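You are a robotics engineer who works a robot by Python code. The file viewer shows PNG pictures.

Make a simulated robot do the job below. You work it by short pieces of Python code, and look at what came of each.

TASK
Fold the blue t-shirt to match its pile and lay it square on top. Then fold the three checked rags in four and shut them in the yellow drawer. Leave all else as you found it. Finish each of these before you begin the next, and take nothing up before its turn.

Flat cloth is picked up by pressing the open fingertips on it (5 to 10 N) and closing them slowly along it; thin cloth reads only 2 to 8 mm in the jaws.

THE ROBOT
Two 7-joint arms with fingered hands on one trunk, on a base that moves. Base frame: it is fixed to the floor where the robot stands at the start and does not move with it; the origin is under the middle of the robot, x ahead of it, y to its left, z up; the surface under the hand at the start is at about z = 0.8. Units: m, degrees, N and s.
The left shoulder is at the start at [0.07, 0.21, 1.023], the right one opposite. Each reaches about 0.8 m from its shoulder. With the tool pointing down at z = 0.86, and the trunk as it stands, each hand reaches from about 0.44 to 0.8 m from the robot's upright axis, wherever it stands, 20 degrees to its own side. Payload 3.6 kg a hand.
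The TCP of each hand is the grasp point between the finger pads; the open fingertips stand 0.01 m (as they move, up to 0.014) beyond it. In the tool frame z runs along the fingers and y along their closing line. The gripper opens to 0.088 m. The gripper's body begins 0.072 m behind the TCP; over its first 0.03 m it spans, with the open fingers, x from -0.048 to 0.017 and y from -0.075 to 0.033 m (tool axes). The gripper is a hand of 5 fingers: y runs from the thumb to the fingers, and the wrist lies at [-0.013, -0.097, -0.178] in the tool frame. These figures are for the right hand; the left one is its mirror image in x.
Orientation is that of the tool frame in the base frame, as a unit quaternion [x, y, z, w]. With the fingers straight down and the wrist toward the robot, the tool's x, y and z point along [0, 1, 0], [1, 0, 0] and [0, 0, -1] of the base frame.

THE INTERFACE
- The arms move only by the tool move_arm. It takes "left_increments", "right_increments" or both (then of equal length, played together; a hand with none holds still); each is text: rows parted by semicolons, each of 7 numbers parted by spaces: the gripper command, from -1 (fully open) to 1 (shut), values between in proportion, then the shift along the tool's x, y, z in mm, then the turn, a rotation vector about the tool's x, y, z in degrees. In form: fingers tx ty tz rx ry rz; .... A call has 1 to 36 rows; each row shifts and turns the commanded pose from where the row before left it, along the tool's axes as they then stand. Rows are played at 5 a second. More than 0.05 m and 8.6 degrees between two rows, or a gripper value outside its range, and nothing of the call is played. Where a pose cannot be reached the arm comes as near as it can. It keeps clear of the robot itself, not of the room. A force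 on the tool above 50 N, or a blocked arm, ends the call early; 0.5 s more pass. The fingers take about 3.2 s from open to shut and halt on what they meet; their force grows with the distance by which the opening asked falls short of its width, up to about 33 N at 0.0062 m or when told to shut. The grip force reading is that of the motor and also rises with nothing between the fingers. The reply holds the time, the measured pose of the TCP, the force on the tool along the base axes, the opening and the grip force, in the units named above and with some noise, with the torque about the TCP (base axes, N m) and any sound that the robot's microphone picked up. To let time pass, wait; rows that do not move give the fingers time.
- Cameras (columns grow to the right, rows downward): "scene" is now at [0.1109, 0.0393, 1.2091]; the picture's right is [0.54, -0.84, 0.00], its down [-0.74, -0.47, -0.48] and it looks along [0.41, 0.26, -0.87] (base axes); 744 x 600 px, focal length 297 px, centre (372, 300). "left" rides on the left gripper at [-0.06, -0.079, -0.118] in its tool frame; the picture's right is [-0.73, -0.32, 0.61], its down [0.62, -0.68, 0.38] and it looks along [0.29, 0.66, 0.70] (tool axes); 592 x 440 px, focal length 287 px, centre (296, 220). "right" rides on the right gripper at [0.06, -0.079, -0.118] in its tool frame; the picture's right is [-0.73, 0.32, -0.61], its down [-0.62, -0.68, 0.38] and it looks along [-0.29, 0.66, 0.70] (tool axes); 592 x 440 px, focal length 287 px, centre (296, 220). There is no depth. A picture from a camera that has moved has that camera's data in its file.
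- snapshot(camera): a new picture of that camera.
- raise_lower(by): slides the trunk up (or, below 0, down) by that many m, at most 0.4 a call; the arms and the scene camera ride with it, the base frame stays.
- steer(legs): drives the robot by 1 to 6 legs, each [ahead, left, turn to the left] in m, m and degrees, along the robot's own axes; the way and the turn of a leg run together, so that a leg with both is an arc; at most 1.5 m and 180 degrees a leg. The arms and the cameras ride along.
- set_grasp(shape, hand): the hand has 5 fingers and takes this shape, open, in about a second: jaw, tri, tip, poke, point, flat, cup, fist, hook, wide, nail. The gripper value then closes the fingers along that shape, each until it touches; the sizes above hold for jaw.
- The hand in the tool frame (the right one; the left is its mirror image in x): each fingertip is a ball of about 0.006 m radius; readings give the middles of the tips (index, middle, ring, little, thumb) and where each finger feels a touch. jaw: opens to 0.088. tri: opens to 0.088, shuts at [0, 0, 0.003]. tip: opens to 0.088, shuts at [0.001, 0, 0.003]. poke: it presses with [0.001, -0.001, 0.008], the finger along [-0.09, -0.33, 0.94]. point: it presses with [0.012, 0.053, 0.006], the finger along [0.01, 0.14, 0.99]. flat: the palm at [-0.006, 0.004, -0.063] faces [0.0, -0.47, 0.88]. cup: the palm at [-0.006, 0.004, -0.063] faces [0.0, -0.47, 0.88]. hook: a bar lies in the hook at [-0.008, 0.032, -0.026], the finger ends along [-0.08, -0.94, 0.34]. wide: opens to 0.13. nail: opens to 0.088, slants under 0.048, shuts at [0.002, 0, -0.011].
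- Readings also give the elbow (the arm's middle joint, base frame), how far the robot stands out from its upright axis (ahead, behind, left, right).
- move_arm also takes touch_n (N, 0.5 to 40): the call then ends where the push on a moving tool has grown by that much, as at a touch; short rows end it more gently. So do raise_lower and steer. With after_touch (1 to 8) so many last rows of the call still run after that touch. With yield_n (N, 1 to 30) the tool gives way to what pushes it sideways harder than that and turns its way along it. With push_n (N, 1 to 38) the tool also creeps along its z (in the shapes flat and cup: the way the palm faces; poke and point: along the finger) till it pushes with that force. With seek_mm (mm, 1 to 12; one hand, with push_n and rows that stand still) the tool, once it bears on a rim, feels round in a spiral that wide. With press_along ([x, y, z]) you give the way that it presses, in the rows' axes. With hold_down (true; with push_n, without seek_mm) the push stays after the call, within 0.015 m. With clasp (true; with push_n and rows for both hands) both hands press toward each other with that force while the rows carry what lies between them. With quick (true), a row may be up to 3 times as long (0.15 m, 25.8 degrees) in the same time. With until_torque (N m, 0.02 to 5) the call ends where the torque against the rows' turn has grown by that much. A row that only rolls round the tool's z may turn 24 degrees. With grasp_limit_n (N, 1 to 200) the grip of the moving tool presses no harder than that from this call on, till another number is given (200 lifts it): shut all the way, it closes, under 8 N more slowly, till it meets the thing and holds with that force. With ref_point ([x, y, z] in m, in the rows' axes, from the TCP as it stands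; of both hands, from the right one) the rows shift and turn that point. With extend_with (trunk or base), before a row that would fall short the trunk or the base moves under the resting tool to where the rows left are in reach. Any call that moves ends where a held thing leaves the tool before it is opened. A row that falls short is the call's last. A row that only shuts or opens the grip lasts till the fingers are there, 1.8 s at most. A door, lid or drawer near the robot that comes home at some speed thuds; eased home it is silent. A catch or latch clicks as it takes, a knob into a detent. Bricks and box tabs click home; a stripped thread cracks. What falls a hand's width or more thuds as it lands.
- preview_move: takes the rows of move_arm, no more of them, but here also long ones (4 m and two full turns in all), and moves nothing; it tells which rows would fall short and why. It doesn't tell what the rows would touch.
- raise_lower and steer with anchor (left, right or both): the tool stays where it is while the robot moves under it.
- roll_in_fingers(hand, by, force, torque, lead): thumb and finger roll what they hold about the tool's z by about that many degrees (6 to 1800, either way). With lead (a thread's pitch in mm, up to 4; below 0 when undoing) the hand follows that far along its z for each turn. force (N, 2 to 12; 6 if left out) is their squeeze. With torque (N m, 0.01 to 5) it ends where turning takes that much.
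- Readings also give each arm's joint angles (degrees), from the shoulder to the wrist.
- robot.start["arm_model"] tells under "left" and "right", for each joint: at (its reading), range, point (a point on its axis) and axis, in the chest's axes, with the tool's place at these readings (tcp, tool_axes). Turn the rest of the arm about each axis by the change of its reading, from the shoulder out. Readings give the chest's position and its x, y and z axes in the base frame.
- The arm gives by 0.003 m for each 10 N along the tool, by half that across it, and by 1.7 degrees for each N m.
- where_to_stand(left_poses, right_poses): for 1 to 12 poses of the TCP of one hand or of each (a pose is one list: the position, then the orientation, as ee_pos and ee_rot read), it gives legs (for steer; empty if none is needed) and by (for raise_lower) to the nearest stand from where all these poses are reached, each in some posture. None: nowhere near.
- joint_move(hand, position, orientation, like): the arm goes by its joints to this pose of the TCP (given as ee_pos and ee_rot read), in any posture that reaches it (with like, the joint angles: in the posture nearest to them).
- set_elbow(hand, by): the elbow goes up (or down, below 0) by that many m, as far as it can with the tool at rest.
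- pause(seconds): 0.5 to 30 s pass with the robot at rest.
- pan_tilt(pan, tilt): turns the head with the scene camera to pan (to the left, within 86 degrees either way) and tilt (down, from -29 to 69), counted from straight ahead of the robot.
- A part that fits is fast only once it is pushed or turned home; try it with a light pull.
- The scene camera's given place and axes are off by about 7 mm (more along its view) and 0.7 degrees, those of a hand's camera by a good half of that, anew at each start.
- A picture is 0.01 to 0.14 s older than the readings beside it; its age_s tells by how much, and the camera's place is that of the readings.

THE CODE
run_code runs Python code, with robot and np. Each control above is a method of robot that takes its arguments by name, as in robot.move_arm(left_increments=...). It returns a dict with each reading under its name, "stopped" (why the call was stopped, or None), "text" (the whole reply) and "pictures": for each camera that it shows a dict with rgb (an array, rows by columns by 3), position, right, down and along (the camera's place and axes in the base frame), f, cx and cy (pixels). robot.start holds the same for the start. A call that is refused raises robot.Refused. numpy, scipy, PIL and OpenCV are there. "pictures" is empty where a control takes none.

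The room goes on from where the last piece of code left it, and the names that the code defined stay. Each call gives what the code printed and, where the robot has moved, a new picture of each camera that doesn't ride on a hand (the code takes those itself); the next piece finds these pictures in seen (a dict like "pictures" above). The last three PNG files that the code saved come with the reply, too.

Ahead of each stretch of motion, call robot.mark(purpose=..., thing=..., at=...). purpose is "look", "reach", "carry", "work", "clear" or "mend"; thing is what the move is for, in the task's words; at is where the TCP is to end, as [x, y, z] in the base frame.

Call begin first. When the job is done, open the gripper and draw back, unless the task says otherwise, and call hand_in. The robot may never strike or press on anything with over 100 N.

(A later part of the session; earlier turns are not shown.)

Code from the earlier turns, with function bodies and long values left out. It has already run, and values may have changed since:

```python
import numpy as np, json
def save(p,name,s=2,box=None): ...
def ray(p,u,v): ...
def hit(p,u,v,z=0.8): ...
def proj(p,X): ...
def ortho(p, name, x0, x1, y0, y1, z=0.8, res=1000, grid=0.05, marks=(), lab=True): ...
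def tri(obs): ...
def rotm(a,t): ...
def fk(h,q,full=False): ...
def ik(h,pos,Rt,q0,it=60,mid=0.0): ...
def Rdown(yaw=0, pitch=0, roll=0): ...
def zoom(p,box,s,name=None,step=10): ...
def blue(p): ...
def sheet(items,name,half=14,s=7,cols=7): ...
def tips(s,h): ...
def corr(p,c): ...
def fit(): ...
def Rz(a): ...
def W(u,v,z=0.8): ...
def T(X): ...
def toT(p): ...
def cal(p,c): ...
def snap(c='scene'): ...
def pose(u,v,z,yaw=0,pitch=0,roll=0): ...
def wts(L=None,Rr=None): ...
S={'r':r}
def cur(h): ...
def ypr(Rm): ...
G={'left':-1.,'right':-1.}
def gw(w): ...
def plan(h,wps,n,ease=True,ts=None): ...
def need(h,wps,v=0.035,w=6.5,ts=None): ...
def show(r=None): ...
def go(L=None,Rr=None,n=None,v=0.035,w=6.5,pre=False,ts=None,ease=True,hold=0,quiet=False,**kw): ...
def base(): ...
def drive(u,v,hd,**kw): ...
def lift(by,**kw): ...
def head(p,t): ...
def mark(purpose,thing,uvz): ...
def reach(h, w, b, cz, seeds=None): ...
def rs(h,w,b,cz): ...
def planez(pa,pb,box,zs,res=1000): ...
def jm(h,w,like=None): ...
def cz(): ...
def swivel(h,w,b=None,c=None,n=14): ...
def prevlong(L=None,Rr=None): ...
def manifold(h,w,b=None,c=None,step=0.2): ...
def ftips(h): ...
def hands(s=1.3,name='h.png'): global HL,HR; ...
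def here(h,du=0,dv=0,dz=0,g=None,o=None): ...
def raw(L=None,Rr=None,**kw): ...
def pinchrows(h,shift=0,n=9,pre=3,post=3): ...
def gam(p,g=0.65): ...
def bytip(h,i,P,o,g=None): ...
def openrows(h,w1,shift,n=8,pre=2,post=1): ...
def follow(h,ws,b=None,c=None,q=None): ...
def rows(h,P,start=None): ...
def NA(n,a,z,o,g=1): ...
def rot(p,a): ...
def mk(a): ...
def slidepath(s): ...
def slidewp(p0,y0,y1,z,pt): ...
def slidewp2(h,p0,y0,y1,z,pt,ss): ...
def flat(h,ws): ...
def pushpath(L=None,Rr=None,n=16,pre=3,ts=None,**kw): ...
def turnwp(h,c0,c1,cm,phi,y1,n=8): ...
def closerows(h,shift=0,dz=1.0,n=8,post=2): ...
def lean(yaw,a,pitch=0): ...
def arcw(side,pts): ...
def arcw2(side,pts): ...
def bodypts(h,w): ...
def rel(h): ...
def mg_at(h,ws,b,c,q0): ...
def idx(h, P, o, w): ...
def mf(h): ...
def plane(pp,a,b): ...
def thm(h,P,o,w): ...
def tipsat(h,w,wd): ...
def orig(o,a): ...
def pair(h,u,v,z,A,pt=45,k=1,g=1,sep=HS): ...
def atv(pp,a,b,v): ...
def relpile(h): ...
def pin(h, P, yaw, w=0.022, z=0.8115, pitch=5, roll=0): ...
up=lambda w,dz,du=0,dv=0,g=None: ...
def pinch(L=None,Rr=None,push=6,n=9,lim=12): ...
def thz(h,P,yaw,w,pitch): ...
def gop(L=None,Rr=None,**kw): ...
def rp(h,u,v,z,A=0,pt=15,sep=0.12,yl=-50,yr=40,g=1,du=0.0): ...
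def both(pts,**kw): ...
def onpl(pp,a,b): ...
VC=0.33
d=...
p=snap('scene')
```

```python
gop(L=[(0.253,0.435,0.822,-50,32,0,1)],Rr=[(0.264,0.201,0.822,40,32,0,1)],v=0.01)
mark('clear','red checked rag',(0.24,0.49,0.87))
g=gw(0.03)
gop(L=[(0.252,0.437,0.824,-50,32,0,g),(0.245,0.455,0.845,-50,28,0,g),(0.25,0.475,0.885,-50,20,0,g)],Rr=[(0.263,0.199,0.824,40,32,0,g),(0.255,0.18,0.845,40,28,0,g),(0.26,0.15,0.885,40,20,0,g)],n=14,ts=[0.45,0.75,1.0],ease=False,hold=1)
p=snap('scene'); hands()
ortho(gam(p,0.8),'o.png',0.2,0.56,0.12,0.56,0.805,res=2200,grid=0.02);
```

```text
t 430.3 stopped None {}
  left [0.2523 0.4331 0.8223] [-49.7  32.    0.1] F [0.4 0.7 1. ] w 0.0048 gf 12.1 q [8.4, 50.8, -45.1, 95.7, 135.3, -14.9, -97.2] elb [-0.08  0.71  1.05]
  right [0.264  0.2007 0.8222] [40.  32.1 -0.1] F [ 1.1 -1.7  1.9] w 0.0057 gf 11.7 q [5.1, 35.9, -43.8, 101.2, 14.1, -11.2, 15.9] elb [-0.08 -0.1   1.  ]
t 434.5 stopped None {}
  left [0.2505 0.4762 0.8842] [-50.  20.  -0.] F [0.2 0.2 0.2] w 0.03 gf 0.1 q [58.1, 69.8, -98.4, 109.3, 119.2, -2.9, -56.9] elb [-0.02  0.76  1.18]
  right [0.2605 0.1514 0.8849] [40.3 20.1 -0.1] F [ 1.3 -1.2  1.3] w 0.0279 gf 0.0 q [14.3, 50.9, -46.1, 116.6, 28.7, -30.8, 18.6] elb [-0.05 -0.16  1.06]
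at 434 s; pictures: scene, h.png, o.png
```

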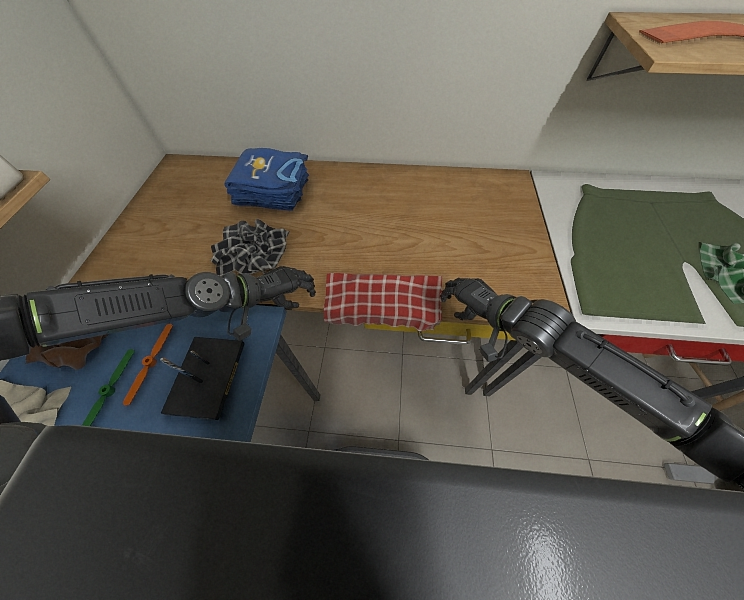

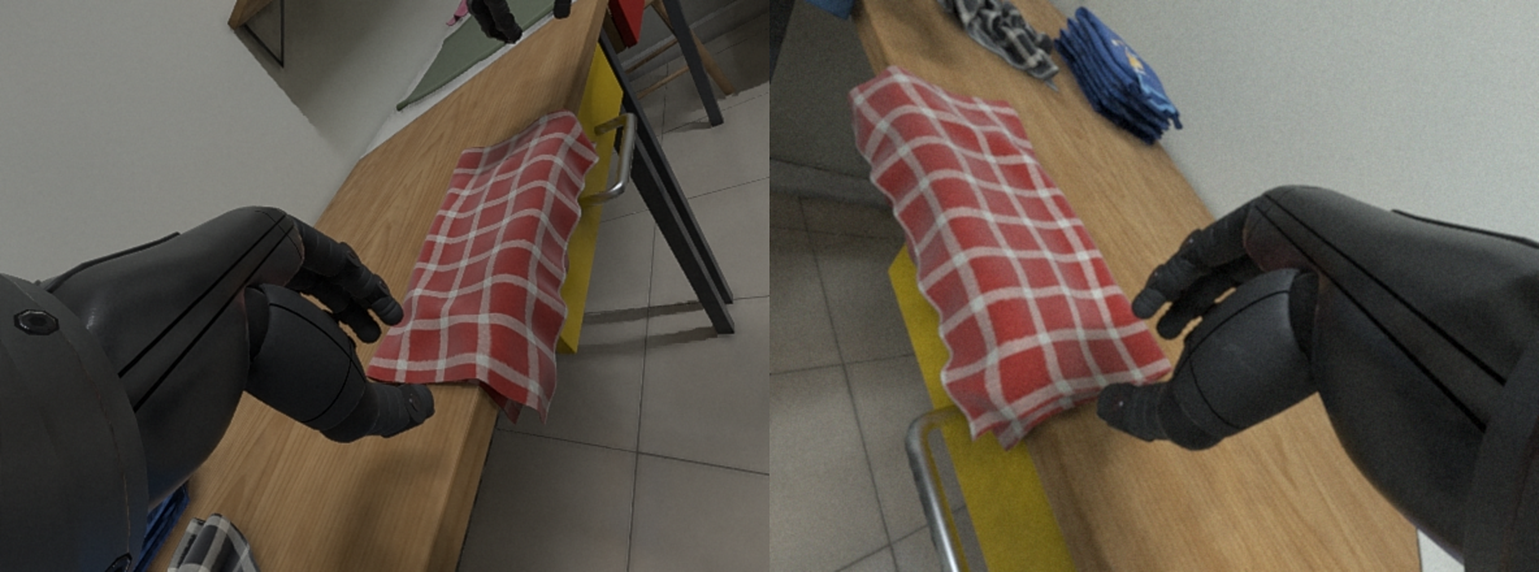

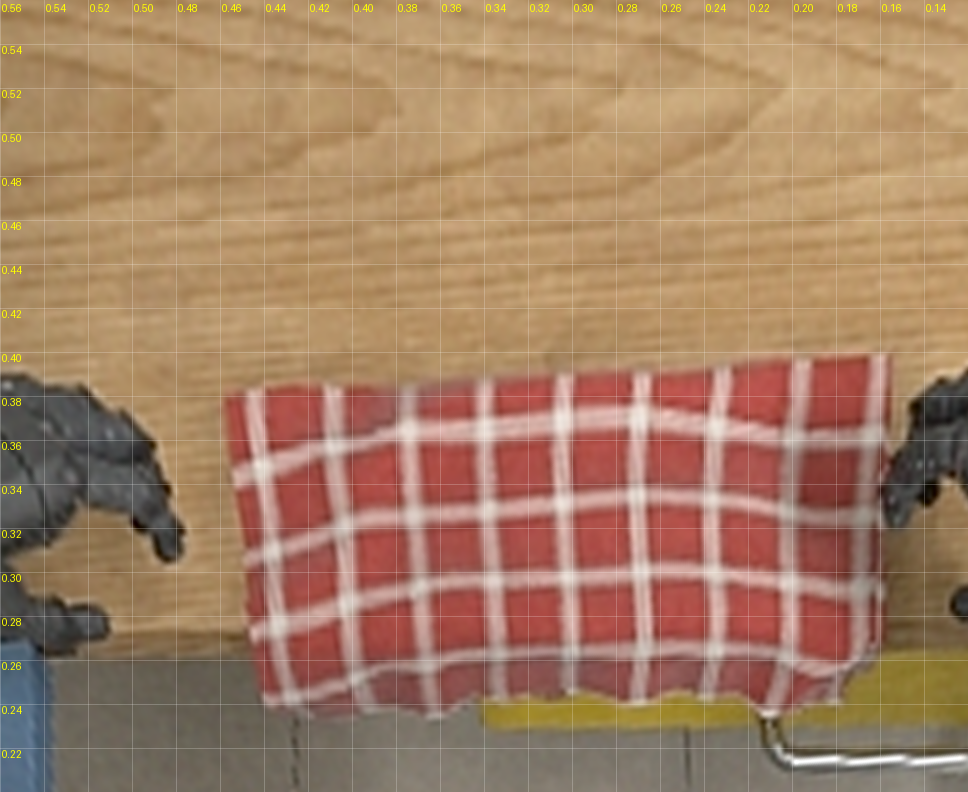

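```python
def slidepath(PL,PR,th_list,Lpts,yl,yr,z=0.8075,w=0.06,pt=12):
    PL=np.array(PL); d=np.array(PR)-PL; L=[];Rr=[]
    for th,q,a,b_ in zip(th_list,Lpts,yl,yr):
        c,s=np.cos(np.radians(th)),np.sin(np.radians(th)); r_=np.array(q)+np.array([c*d[0]-s*d[1],s*d[0]+c*d[1]])
        L.append(thz('left',(*q,z),a,w,pt)); Rr.append(thz('right',(*r_,z),b_,w,pt))
    return L,Rr
PL=(0.361,0.425); PR=(0.374,0.215)
SLd,SRd=slidepath(PL,PR,[0,12,30,50,70,86.5],[PL,(0.39,0.42),(0.392,0.41),(0.372,0.40),(0.33,0.39),(0.286,0.385)],[-50,-45,-38,-30,-22,-15],[20,25,32,42,52,60])
scL=[thm('left',(0.262,0.388,0.78),(-20,58,0),0.03)]; scR=[thm('right',(0.262,0.252,0.78),(20,58,0),0.03)]
for b in [(-0.198,0.267,0.5),(-0.19,0.27,12),(-0.17,0.27,12),(-0.17,0.3,8)]:
  for c in (1.1,1.16,1.255):
    print(b,c,'slide',round(mg_at('left',SLd,b,c,[60,50,-80,90,100,-30,-30])),round(mg_at('right',SRd,b,c,[40,40,-50,100,40,-50,20])),'scoop',round(mg_at('left',scL,b,c,[-5,30,-30,110,-50,-10,60])),round(mg_at('right',scR,b,c,[-5,30,-30,110,-50,-10,20])))
```

```text
(-0.198, 0.267, 0.5) 1.1 slide 17 -78 scoop 27 25
(-0.198, 0.267, 0.5) 1.16 slide 21 -106 scoop 28 18
(-0.198, 0.267, 0.5) 1.255 slide 33 -168 scoop 22 16
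(-0.19, 0.27, 12) 1.1 slide 19 14 scoop 32 21
(-0.19, 0.27, 12) 1.16 slide 22 -26 scoop 30 16
(-0.19, 0.27, 12) 1.255 slide 34 -88 scoop 22 16
(-0.17, 0.27, 12) 1.1 slide 17 15 scoop 29 20
(-0.17, 0.27, 12) 1.16 slide 21 21 scoop 30 15
(-0.17, 0.27, 12) 1.255 slide 33 -44 scoop 22 16
(-0.17, 0.3, 8) 1.1 slide 13 18 scoop 27 21
(-0.17, 0.3, 8) 1.16 slide 17 -3 scoop 26 20
(-0.17, 0.3, 8) 1.255 slide 30 -70 scoop 20 18
at 434 s; pictures: none, as the robot has not moved
```

```python
SLd,SRd=slidepath(PL,PR,[0,8,25,48,70,86.5],[PL,(0.388,0.37),(0.396,0.305),(0.378,0.292),(0.335,0.295),(0.287,0.30)],[-30,-30,-28,-22,-18,-15],[20,22,30,42,52,60])
scL=[thm('left',(0.262,0.303,0.78),(-10,58,0),0.03)]; scR=[thm('right',(0.262,0.167,0.78),(28,58,0),0.03)]
b=(-0.16,0.14,15); c=1.15
follow('left',SLd+scL,b,c,[60,50,-80,90,100,-30,-30]); follow('right',SRd+scR,b,c,[40,40,-50,100,40,-50,20])
```

```text
left [0.391, 0.408, 0.818, -30.0, 12.0, 0.0] [ 59  41 -76  84  72 -32  -6] err 0.000 mg 48 elb [0.02 0.59 1.03] wr [0.28 0.48 0.97]
   left [0.418, 0.353, 0.818, -30.0, 12.0, 0.0] [ 57  31 -71  79  63 -36   0] err 0.000 mg 44 elb [0.05 0.55 1.01] wr [0.31 0.43 0.97]
   left [0.427, 0.289, 0.818, -28.0, 12.0, 0.0] [ 56  23 -70  79  49 -40  13] err 0.000 mg 40 elb [0.07 0.51 0.99] wr [0.32 0.36 0.97]
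   left [0.41, 0.279, 0.818, -22.0, 12.0, 0.0] [ 53  23 -70  86  36 -46  28] err 0.000 mg 35 elb [0.06 0.51 0.98] wr [0.29 0.34 0.97]
   left [0.368, 0.284, 0.818, -18.0, 12.0, 0.0] [ 50  29 -71  99  27 -51  40] err 0.000 mg 29 elb [0.03 0.54 0.98] wr [0.25 0.34 0.97]
   left [0.321, 0.291, 0.818, -15.0, 12.0, 0.0] [ 47  35 -72 110  20 -56  49] err 0.000 mg 24 elb [0.01 0.56 0.97] wr [0.2  0.34 0.97]
   left [0.271, 0.301, 0.8, -10.0, 58.0, 0.0] [  4  35 -54 106 -92 -32 117] err 0.000 mg 37 elb [-0.15  0.52  0.89] wr [0.07 0.35 0.81]
   right [0.407, 0.227, 0.818, 20.0, 12.0, 0.0] [ 40  25 -58 100   7 -70  56] err 0.000 mg 10 elb [ 0.18 -0.1   0.94] wr [0.29 0.17 0.97]
   right [0.462, 0.177, 0.818, 22.0, 12.0, 0.0] [ 47  34 -61  93  18 -58  53] err 0.000 mg 22 elb [ 0.2  -0.14  0.98] wr [0.34 0.12 0.97]
   right [0.527, 0.138, 0.818, 30.0, 12.0, 0.0] [ 53  36 -64  77  38 -42  31] err 0.000 mg 39 elb [ 0.21 -0.15  1.  ] wr [0.42 0.06 0.97]
   right [0.569, 0.184, 0.818, 42.0, 12.0, 0.0] [ 61  23 -65  51  66 -34  -6] err 0.000 mg 46 elb [ 0.24 -0.07  1.02] wr [0.48 0.09 0.97]
   right [0.558, 0.263, 0.818, 52.0, 12.0, 0.0] [ 64   8 -60  33  77 -36 -29] err 0.000 mg 30 elb [0.24 0.01 1.03] wr [0.49 0.15 0.97]
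   right [0.515, 0.33, 0.818, 60.0, 12.0, 0.0] [ 64   3 -61  34  76 -37 -31] err 0.000 mg 25 elb [0.23 0.04 1.03] wr [0.46 0.21 0.97]
   right [0.27, 0.171, 0.8, 28.0, 58.0, 0.0] [-29  -5 -10 112 -36  12  27] err 0.000 mg 18 elb [-0.17 -0.05  0.87] wr [0.1  0.06 0.81]
at 434 s; pictures: none, as the robot has not moved
```

```python
mark('reach','red checked rag',SLd[0][:3])
drive(-0.16,0.14,15)
lift(-0.105,anchor='both')
head(-5,60)
gop(L=[up(SLd[0],0.04,-0.02),SLd[0]],Rr=[up(SRd[0],0.04,-0.02,-0.01),SRd[0]],v=0.025,hold=3)
print(mf('left'),mf('right')); print(np.round(ftips('left')[[0,4]],4),np.round(ftips('right')[[0,4]],4))
p=snap('scene'); hands()
```

```text
base [-0.162  0.144 14.7  ] None [0.5, 0.27, 0.56, 0.51]
chest [-0.1825, 0.1135, 1.1513] None
t 443.5 stopped None {}
  left [0.3913 0.4083 0.8189] [-29.8  11.9   0.1] F [ 0.3 -0.2  3. ] w 0.0594 gf 0.0 q [87.0, 38.3, -118.9, 85.6, 76.2, -10.5, 15.4] elb [0.06 0.6  1.12]
  right [0.4065 0.2268 0.8189] [20.1 11.9 -0.1] F [1.4 0.  3.3] w 0.0606 gf 0.1 q [32.6, 21.5, -48.1, 101.2, 4.1, -71.4, 46.9] elb [ 0.15 -0.09  0.91]
[0.45 0.25 2.12] [ 1.2  -0.26  2.5 ]
[[0.4191 0.3867 0.8237]
 [0.3613 0.4266 0.8086]] [[0.4379 0.2437 0.8224]
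 [0.3749 0.2141 0.8087]]
at 444 s; pictures: scene, h.png
```

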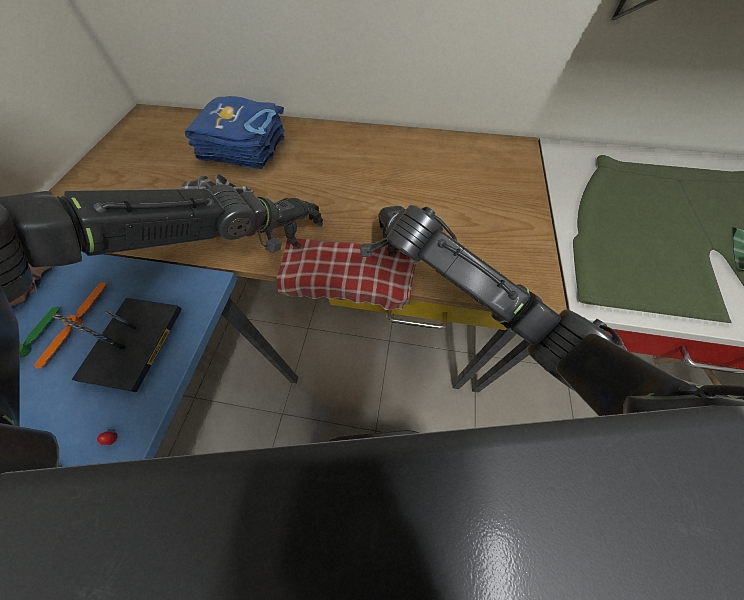

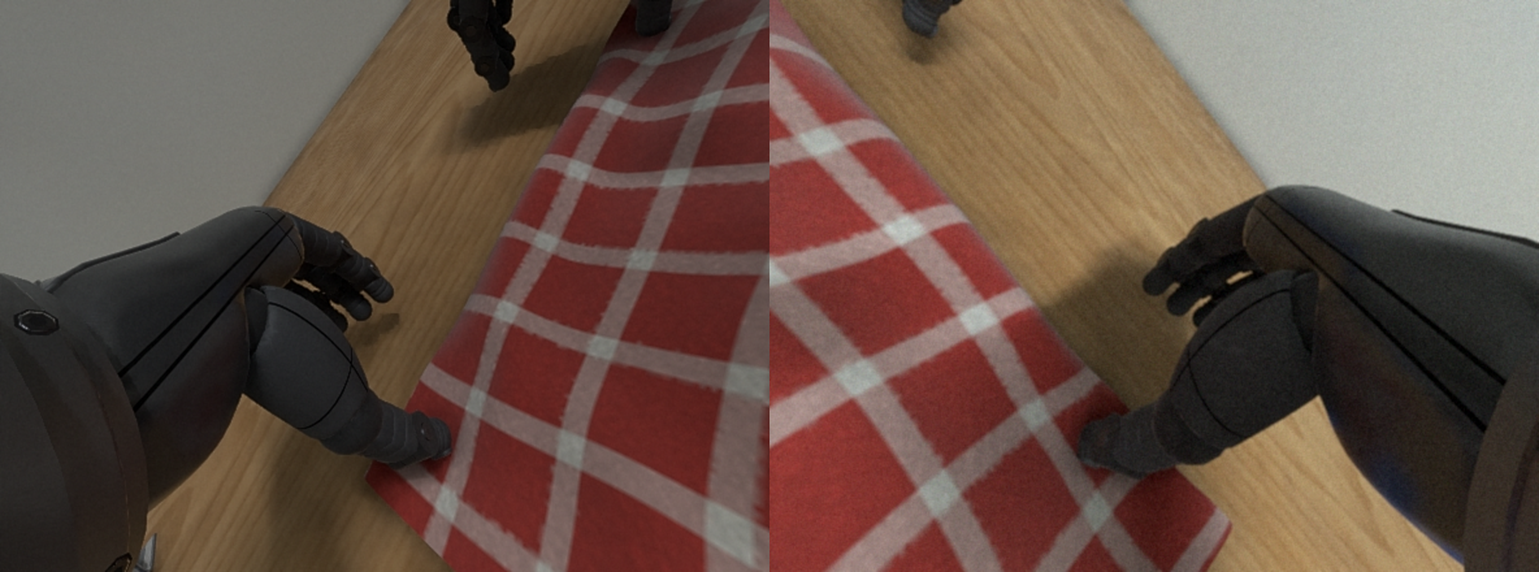

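```python
import inspect
p=snap('scene')
from PIL import Image
Image.fromarray(p['rgb']).resize((1488,1200)).save('s.png')
ortho(p,'o.png',0.15,0.75,-0.15,0.85,0.803,0.001,0.05)
show()
print(np.round(np.array(SLd),3)); print(np.round(np.array(SRd),3))
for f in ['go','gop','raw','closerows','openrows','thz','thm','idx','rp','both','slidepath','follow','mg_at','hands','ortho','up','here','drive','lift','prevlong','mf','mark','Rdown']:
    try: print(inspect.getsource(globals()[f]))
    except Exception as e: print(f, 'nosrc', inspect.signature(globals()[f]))
```

```text
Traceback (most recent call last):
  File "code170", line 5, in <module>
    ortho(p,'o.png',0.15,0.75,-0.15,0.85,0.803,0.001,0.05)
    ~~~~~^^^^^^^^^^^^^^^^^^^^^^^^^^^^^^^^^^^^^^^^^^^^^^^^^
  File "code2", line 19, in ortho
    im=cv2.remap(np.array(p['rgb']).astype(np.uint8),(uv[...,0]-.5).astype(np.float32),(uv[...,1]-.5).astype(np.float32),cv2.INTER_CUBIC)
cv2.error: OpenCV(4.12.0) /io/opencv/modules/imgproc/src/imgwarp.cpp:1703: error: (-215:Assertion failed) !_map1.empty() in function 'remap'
at 444 s; pictures: s.png
```

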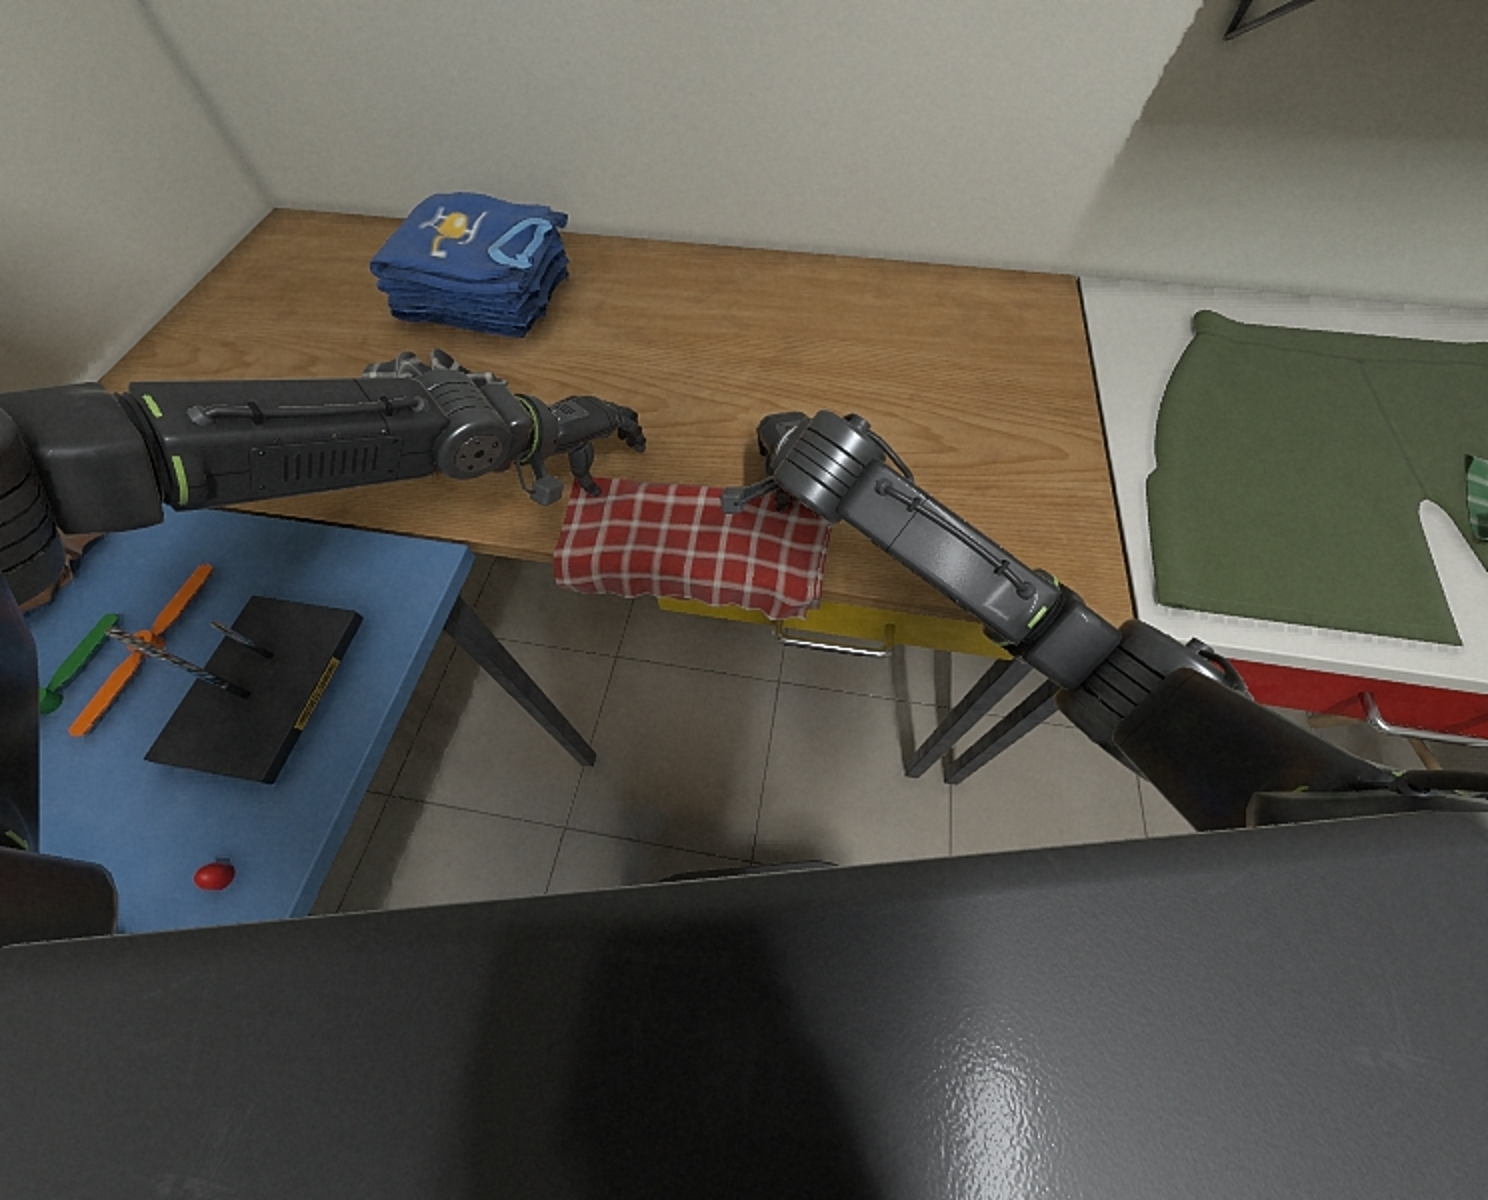

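```python
show()
print(np.round(np.array(SLd),3)); print(np.round(np.array(SRd),3))
print(scL, scR)
print(G, S.keys())
```

```text
t 443.5 stopped None {}
  left [0.3913 0.4083 0.8189] [-29.8  11.9   0.1] F [ 0.3 -0.2  3. ] w 0.0594 gf 0.0 q [87.0, 38.3, -118.9, 85.6, 76.2, -10.5, 15.4] elb [0.06 0.6  1.12]
  right [0.4065 0.2268 0.8189] [20.1 11.9 -0.1] F [1.4 0.  3.3] w 0.0606 gf 0.1 q [32.6, 21.5, -48.1, 101.2, 4.1, -71.4, 46.9] elb [ 0.15 -0.09  0.91]
[[  0.391   0.408   0.818 -30.     12.      0.     -0.364]
 [  0.418   0.353   0.818 -30.     12.      0.     -0.364]
 [  0.427   0.289   0.818 -28.     12.      0.     -0.364]
 [  0.41    0.279   0.818 -22.     12.      0.     -0.364]
 [  0.368   0.284   0.818 -18.     12.      0.     -0.364]
 [  0.321   0.291   0.818 -15.     12.      0.     -0.364]]
[[ 0.407  0.227  0.818 20.    12.     0.    -0.364]
 [ 0.462  0.177  0.818 22.    12.     0.    -0.364]
 [ 0.527  0.138  0.818 30.    12.     0.    -0.364]
 [ 0.569  0.184  0.818 42.    12.     0.    -0.364]
 [ 0.558  0.263  0.818 52.    12.     0.    -0.364]
 [ 0.515  0.33   0.818 60.    12.     0.    -0.364]]
[(np.float64(0.2705581212975463), np.float64(0.30149097231106686), np.float64(0.7995683774312159), -10, 58, 0, 0.3181818181818181)] [(np.float64(0.26967294182641305), np.float64(0.17107977553769368), np.float64(0.7995683774312159), 28, 58, 0, 0.3181818181818181)]
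{'left': -0.36363636363636376, 'right': -0.36363636363636376} dict_keys(['r'])
at 444 s; pictures: none, as the robot has not moved
```

```python
mark('work','red checked rag',(0.321,0.291,0.818))
gop(L=SLd[1:3],Rr=SRd[1:3],v=0.02)
p=snap('scene')
ortho(p,'o.png',0.15,0.75,-0.15,0.65,z=0.803,res=1200)
show(); print(mf('left'),mf('right'))
```

```text
t 447.0 stopped None {}
  left [0.4268 0.2874 0.8188] [-28.1  11.8  -0.1] F [0.5 0.7 2.1] w 0.0588 gf 0.0 q [77.5, 23.6, -104.0, 80.6, 50.2, -25.2, 39.9] elb [0.1  0.53 1.08]
  right [0.5268 0.136  0.8191] [29.7 12.3 -0.3] F [0.6 0.2 1.7] w 0.0597 gf 0.0 q [42.7, 31.7, -44.3, 79.5, 33.8, -48.1, 19.7] elb [ 0.19 -0.13  0.96]
t 447.0 stopped None {}
  left [0.4268 0.2874 0.8188] [-28.1  11.8  -0.1] F [0.5 0.7 2.1] w 0.0588 gf 0.0 q [77.5, 23.6, -104.0, 80.6, 50.2, -25.2, 39.9] elb [0.1  0.53 1.08]
  right [0.5268 0.136  0.8191] [29.7 12.3 -0.3] F [0.6 0.2 1.7] w 0.0597 gf 0.0 q [42.7, 31.7, -44.3, 79.5, 33.8, -48.1, 19.7] elb [ 0.19 -0.13  0.96]
[0.54 0.71 2.1 ] [0.64 0.18 1.7 ]
at 447 s; pictures: scene, o.png
```

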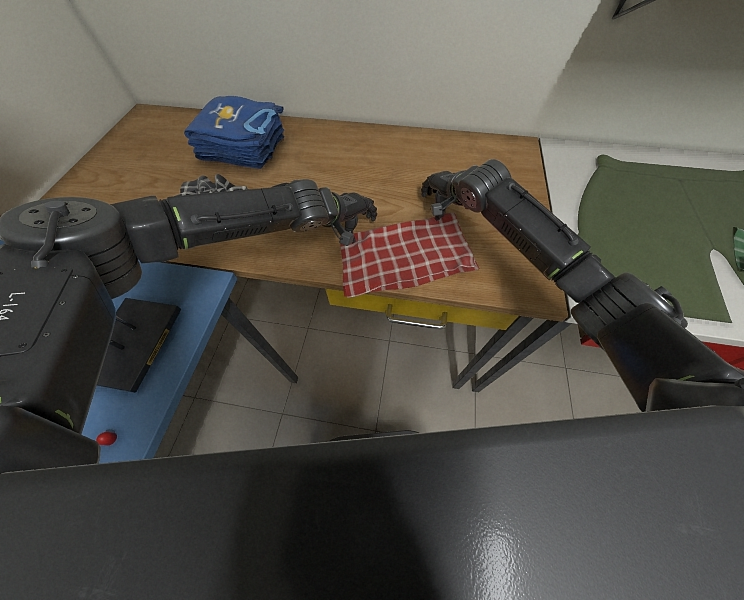

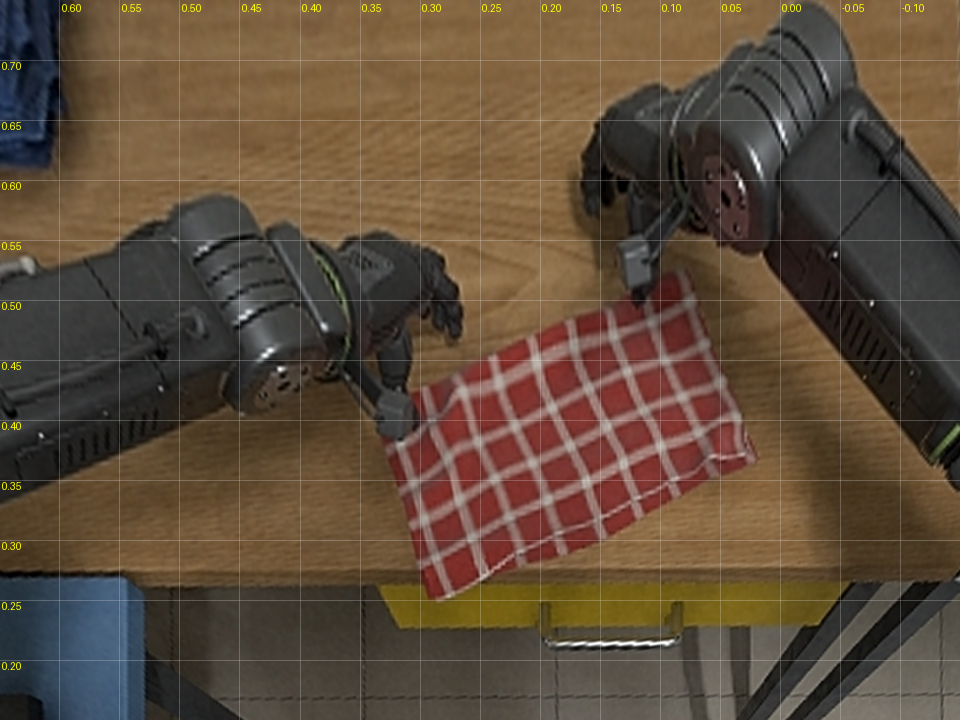

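```python
gop(L=SLd[3:5],Rr=SRd[3:5],v=0.022)
p=snap('scene')
ortho(p,'o.png',0.15,0.75,-0.15,0.65,z=0.803,res=1200)
print(mf('left'),mf('right'), ftips('left')[4], ftips('right')[4])
```

```text
t 449.3 stopped None {}
  left [0.3682 0.2846 0.8187] [-18.1  11.8   0. ] F [1.8 0.1 5.1] w 0.0597 gf 0.1 q [67.9, 30.7, -94.2, 99.6, 26.1, -45.1, 60.4] elb [0.07 0.56 1.04]
  right [0.5587 0.2636 0.8183] [52.3 11.6  0.3] F [ 2.  -1.5  3.7] w 0.0582 gf 0.1 q [60.7, 8.1, -47.5, 36.0, 65.9, -40.8, -29.7] elb [0.23 0.01 1.02]
[1.84 0.06 5.1 ] [ 1.96 -1.49  3.7 ] [0.33607932 0.2953447  0.80835489] [0.53765737 0.23625006 0.80803528]
at 449 s; pictures: scene, o.png
```

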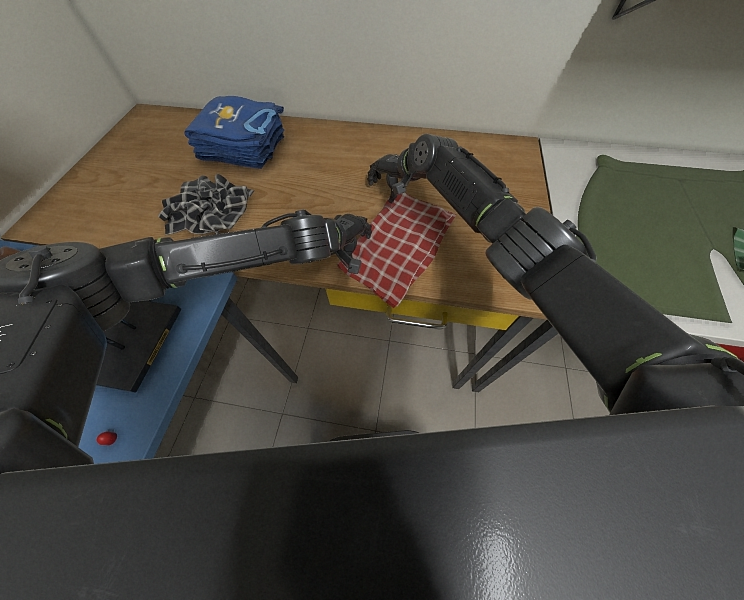

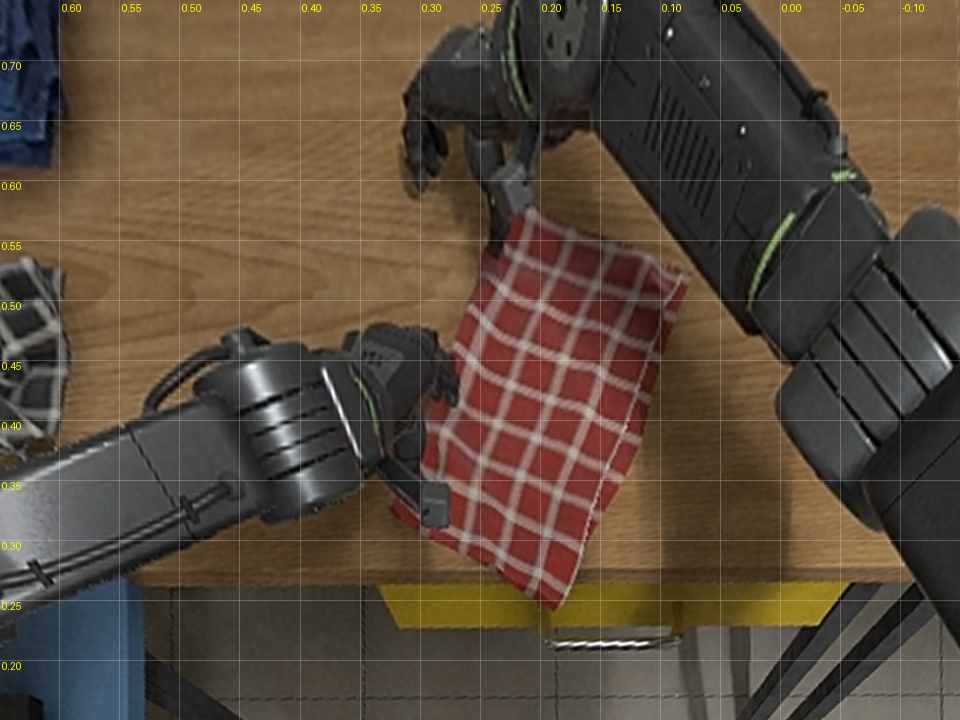

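```python
hands()
```

```text
at 449 s; pictures: h.png
```

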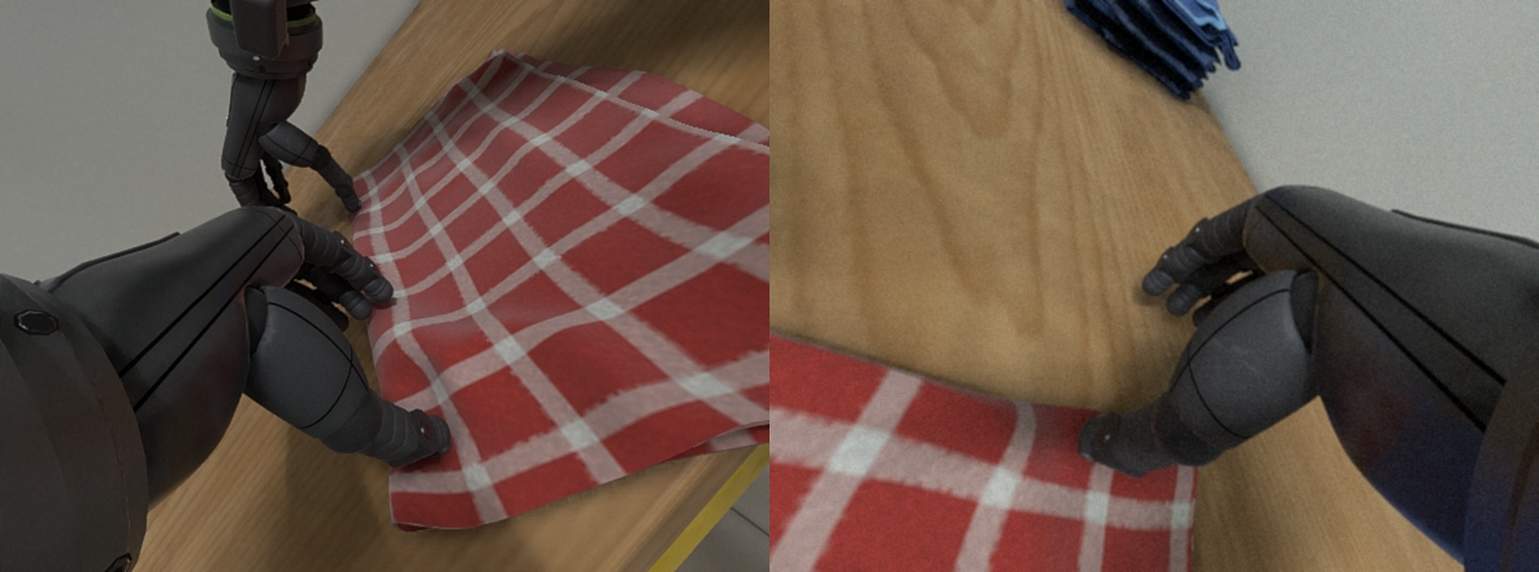

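```python
L1=[thz('left',(0.305,0.296,0.8077),-16,0.06,12),thz('left',(0.277,0.298,0.8077),-15,0.06,12)]
R1=[thz('right',(0.515,0.288,0.8075),56,0.06,12),thz('right',(0.484,0.336,0.8075),60,0.06,12)]
print(np.round(L1,3),np.round(R1,3))
gop(L=L1,Rr=R1,v=0.02)
p=snap('scene')
ortho(p,'o.png',0.15,0.75,-0.15,0.65,z=0.803,res=1200)
print(mf('left'),mf('right'), ftips('left')[4], ftips('right')[4]); hands()
```

```text
[[  0.338   0.286   0.818 -16.     12.      0.     -0.364]
 [  0.311   0.289   0.818 -15.     12.      0.     -0.364]] [[ 0.534  0.317  0.818 56.    12.     0.    -0.364]
 [ 0.501  0.366  0.818 60.    12.     0.    -0.364]]
t 451.6 stopped None {}
  left [0.3099 0.289  0.8184] [-15.2  12.2  -0.2] F [0.3 0.6 0.6] w 0.0612 gf 0.0 q [63.3, 37.1, -93.6, 113.6, 16.8, -53.8, 68.1] elb [0.04 0.58 1.03]
  right [0.5014 0.3663 0.8192] [59.9 12.3  0. ] F [ 1.5 -1.5  4. ] w 0.0609 gf 0.0 q [60.5, -1.9, -50.1, 35.4, 61.3, -39.5, -27.1] elb [0.22 0.06 1.02]
[0.31 0.55 0.6 ] [ 1.45 -1.49  4.  ] [0.27430112 0.29911896 0.80713904] [0.48347752 0.33567147 0.80794784]
at 452 s; pictures: scene, o.png, h.png
```

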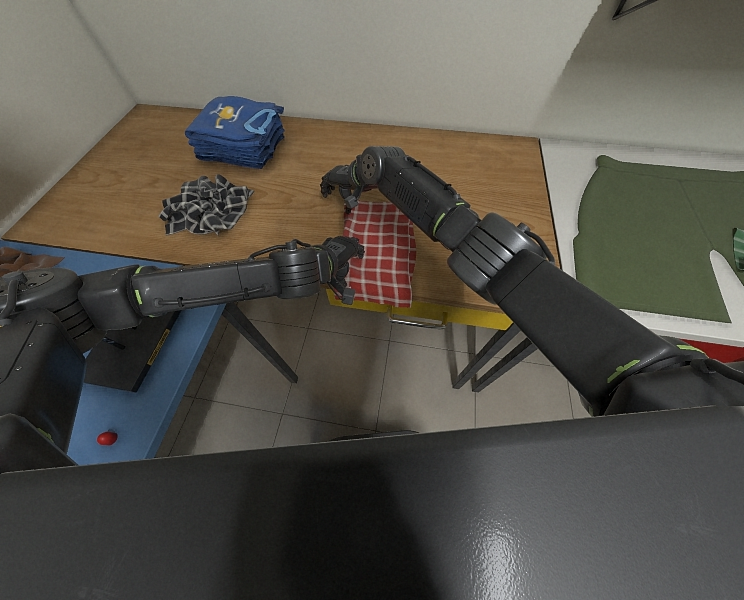

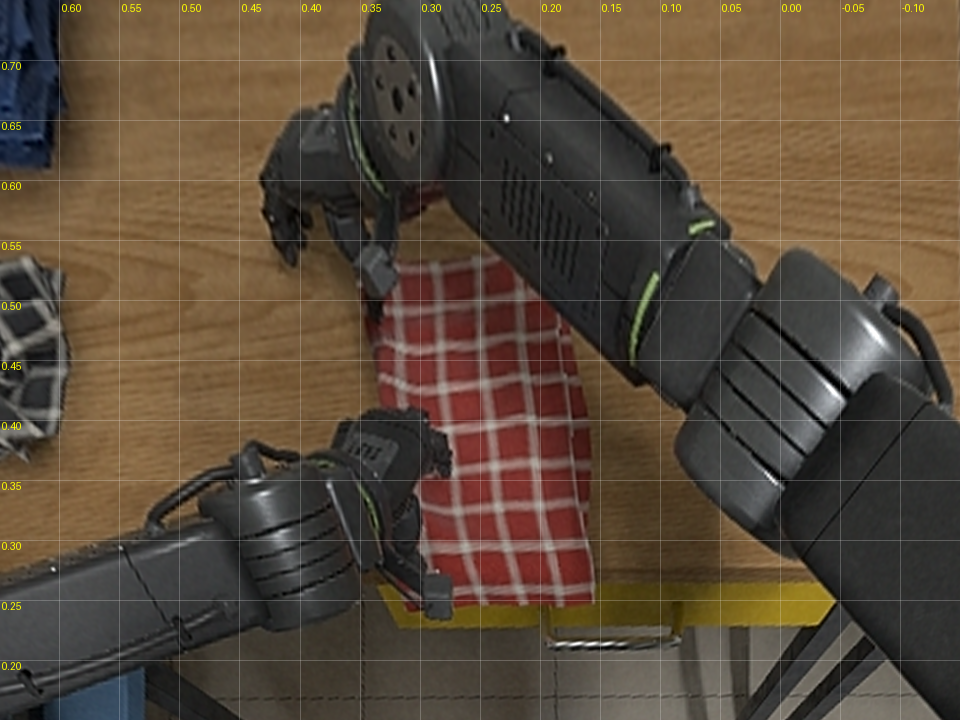

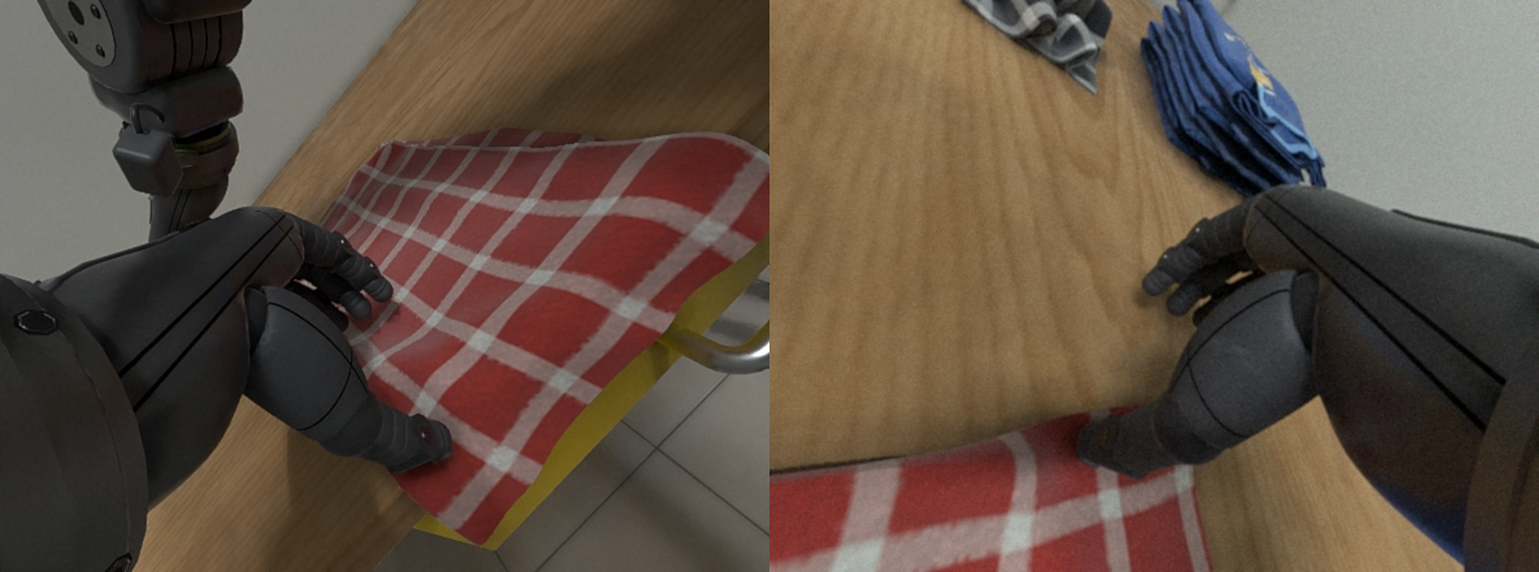

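```python
g4=gw(0.04)
Lw=[(0.295,0.292,0.842,-15,22,0,gw(0.055)),(0.245,0.305,0.835,-12,48,0,gw(0.045)),(0.222,0.310,0.80,-10,62,0,g4)]
Rw=[(0.47,0.33,0.87,56,18,0,gw(0.055)),(0.31,0.20,0.87,38,45,0,gw(0.045)),(0.226,0.150,0.80,26,62,0,g4)]
print(prevlong(L=Lw,Rr=Rw))
print(base(),cz())
for b in [(-0.162,0.144,14.7),(-0.22,0.144,14.7),(-0.25,0.2,5)]:
    try:
        print(b, follow('left',Lw,b=b,c=1.151)); print(follow('right',Rw,b=b,c=1.151))
    except Exception as e: print(e)
```

```text
every row is in reach
None
[-0.16243841  0.14424221 14.7       ] 1.1512
   left [0.295, 0.292, 0.842, -15.0, 22.0, 0.0] [ 48  42 -80 120   4 -53  64] err 0.000 mg 23 elb [-0.01  0.59  0.99] wr [0.15 0.34 0.97]
   left [0.245, 0.305, 0.835, -12.0, 48.0, 0.0] [ 11  45 -61 123 -56 -38  89] err 0.000 mg 21 elb [-0.14  0.57  0.92] wr [0.05 0.36 0.88]
   left [0.222, 0.31, 0.8, -10.0, 62.0, 0.0] [  6  42 -65 109 -99 -46 124] err 0.000 mg 34 elb [-0.16  0.55  0.91] wr [0.02 0.36 0.8 ]
(-0.162, 0.144, 14.7) None
   right [0.47, 0.33, 0.87, 56.0, 18.0, 0.0] [ 56  15 -58  70  50 -42   2] err 0.000 mg 38 elb [ 0.22 -0.03  0.99] wr [0.4  0.2  1.01]
   right [0.31, 0.2, 0.87, 38.0, 45.0, 0.0] [  0  31 -36 126 -22 -33  46] err 0.000 mg 18 elb [ 0.02 -0.18  0.88] wr [0.16 0.07 0.93]
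   right [0.226, 0.15, 0.8, 26.0, 62.0, 0.0] [-37  -4 -10 114 -19  22   9] err 0.000 mg 19 elb [-0.21 -0.06  0.89] wr [0.05 0.05 0.8 ]
None
   left [0.295, 0.292, 0.842, -15.0, 22.0, 0.0] [ 53  36 -80 108  10 -48  61] err 0.000 mg 33 elb [-0.04  0.57  1.  ] wr [0.15 0.34 0.97]
   left [0.245, 0.305, 0.835, -12.0, 48.0, 0.0] [ 17  38 -58 114 -48 -33  84] err 0.000 mg 30 elb [-0.16  0.55  0.91] wr [0.05 0.36 0.88]
   left [0.222, 0.31, 0.8, -10.0, 62.0, 0.0] [ 12  36 -63 102 -96 -41 126] err 0.000 mg 40 elb [-0.18  0.54  0.9 ] wr [0.02 0.36 0.8 ]
(-0.22, 0.144, 14.7) None
   right [0.47, 0.33, 0.87, 56.0, 18.0, 0.0] [ 62   7 -55  46  65 -38 -19] err 0.000 mg 30 elb [0.17 0.01 1.02] wr [0.4  0.2  1.01]
   right [0.31, 0.2, 0.87, 38.0, 45.0, 0.0] [  7  29 -32 116 -10 -28  38] err 0.000 mg 27 elb [-0.01 -0.16  0.88] wr [0.16 0.07 0.93]
   right [0.226, 0.15, 0.8, 26.0, 62.0, 0.0] [-27  -3  -7 109 -23  17  17] err 0.000 mg 20 elb [-0.22 -0.05  0.87] wr [0.05 0.05 0.8 ]
None
   left [0.295, 0.292, 0.842, -15.0, 22.0, 0.0] [ 52  37 -78 108   6 -54  67] err 0.000 mg 26 elb [-0.    0.59  1.  ] wr [0.15 0.34 0.97]
   left [0.245, 0.305, 0.835, -12.0, 48.0, 0.0] [ 17  38 -59 114 -50 -44  86] err 0.000 mg 30 elb [-0.12  0.59  0.91] wr [0.05 0.36 0.88]
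   left [0.222, 0.31, 0.8, -10.0, 62.0, 0.0] [  7  33 -57 102 -92 -45 117] err 0.000 mg 36 elb [-0.16  0.56  0.88] wr [0.02 0.36 0.8 ]
(-0.25, 0.2, 5) None
   right [0.47, 0.33, 0.87, 56.0, 18.0, 0.0] [ 73 -14 -50   5  92 -38 -62] err 0.024 mg 2 elb [0.11 0.11 1.09] wr [0.38 0.2  1.  ]
   right [0.31, 0.2, 0.87, 38.0, 45.0, 0.0] [ 170  -18  -17    2  122  -81 -172] err 1.329 mg 0 elb [-0.15  0.1   1.44] wr [-0.09  0.19  1.71]
   right [0.226, 0.15, 0.8, 26.0, 62.0, 0.0] [ 170  -19  -15    2  122  -81 -172] err 1.326 mg 0 elb [-0.15  0.1   1.44] wr [-0.09  0.2   1.71]
None
at 452 s; pictures: scene
```

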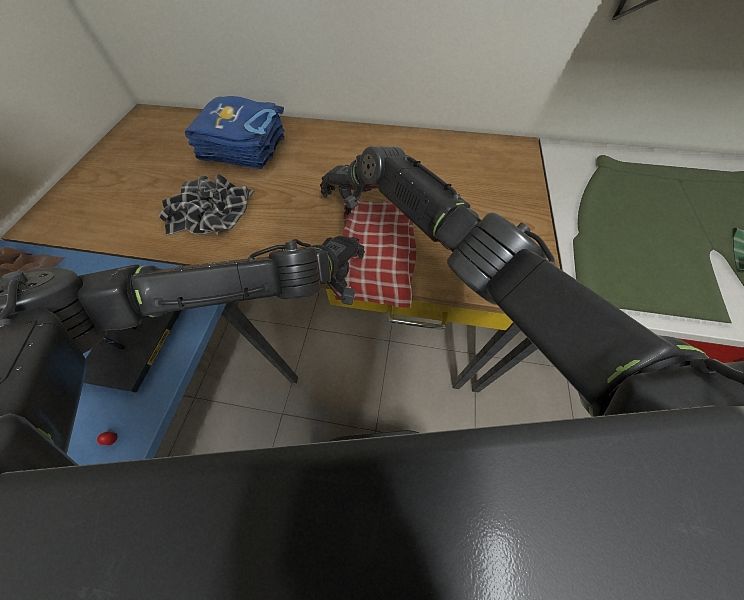

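```python
p=snap('scene')
for nm,(x,y),z in [('tall base',(245/2,693/2),0.815),('short base',(270/2,655/2),0.815),('ball',(213/2,877/2),0.815),('edge',(472/2,548/2),0.8),('edge2',(300/2,915/2),0.8)]:
    print(nm,np.round(hit(p,x,y,z),3))
b=hit(p,245/2,693/2,0.815)
for z in [0.88,0.9,0.92,0.94,0.96]: print(z,np.round(hit(p,112/2,632/2,z),3))
Lw=[(0.295,0.292,0.842,-10,22,0,gw(0.055)),(0.245,0.305,0.835,-3,48,0,gw(0.045)),(0.222,0.308,0.80,0,62,0,g4)]
follow('left',Lw)
```

```text
tall base [0.069 0.677 0.815]
short base [0.108 0.676 0.815]
ball [-0.078  0.611  0.815]
edge [0.268 0.541 0.8  ]
edge2 [-0.092  0.537  0.8  ]
0.88 [0.086 0.762 0.88 ]
0.9 [0.081 0.736 0.9  ]
0.92 [0.075 0.711 0.92 ]
0.94 [0.069 0.685 0.94 ]
0.96 [0.064 0.659 0.96 ]
   left [0.295, 0.292, 0.842, -10.0, 22.0, 0.0] [ 46  40 -79 121   1 -59  67] err 0.000 mg 21 elb [-0.01  0.58  0.98] wr [0.14 0.33 0.97]
   left [0.245, 0.305, 0.835, -3.0, 48.0, 0.0] [  7  39 -60 123 -57 -48  84] err 0.000 mg 21 elb [-0.15  0.54  0.9 ] wr [0.05 0.33 0.88]
   left [0.222, 0.308, 0.8, 0.0, 62.0, 0.0] [ -2  35 -59 109 -97 -50 114] err 0.000 mg 31 elb [-0.18  0.51  0.89] wr [0.02 0.32 0.8 ]
at 452 s; pictures: none, as the robot has not moved
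```

```python
Lw=[(0.300,0.291,0.84,-12,18,0,gw(0.055)),(0.245,0.305,0.835,-6,48,0,gw(0.045)),(0.220,0.306,0.80,-4,62,0,g4)]
Rw=[(0.49,0.355,0.86,57,15,0,gw(0.055)),(0.31,0.20,0.87,38,45,0,gw(0.045)),(0.224,0.150,0.80,24,62,0,g4)]
mark('reach','red checked rag',(0.22,0.306,0.80))
gop(L=Lw,Rr=Rw,v=0.035)
p=snap('scene')
ortho(p,'o.png',0.15,0.6,0.0,0.5,z=0.803,res=2000)
hands()
print(ftips('left'),ftips('right'))
```

```text
t 458.1 stopped None {}
  left [0.2197 0.3057 0.7993] [-4.1 62.3  0.3] F [-0.1  1.1  2.5] w 0.0405 gf 0.1 q [24.0, 41.9, -91.1, 109.6, -84.6, -68.5, 116.6] elb [-0.1   0.57  0.92]
  right [0.2234 0.1498 0.8006] [24.3 62.1 -0.3] F [ 3.3 -1.1  0.8] w 0.0399 gf 0.0 q [-32.5, 15.0, -25.4, 114.0, 43.3, 28.8, -45.0] elb [-0.16 -0.14  0.88]
[[0.23357511 0.29940371 0.82047562]
 [0.23501084 0.31383904 0.82072007]
 [0.23514671 0.32765691 0.82309033]
 [0.22703113 0.34032492 0.82928702]
 [0.2099124  0.30582123 0.7742649 ]] [[0.23507783 0.16031928 0.82183611]
 [0.24221615 0.14642195 0.82153802]
 [0.24442248 0.13415867 0.82360537]
 [0.24104022 0.11874878 0.82985323]
 [0.21415839 0.14482039 0.77454773]]
at 458 s; pictures: scene, o.png, h.png
```

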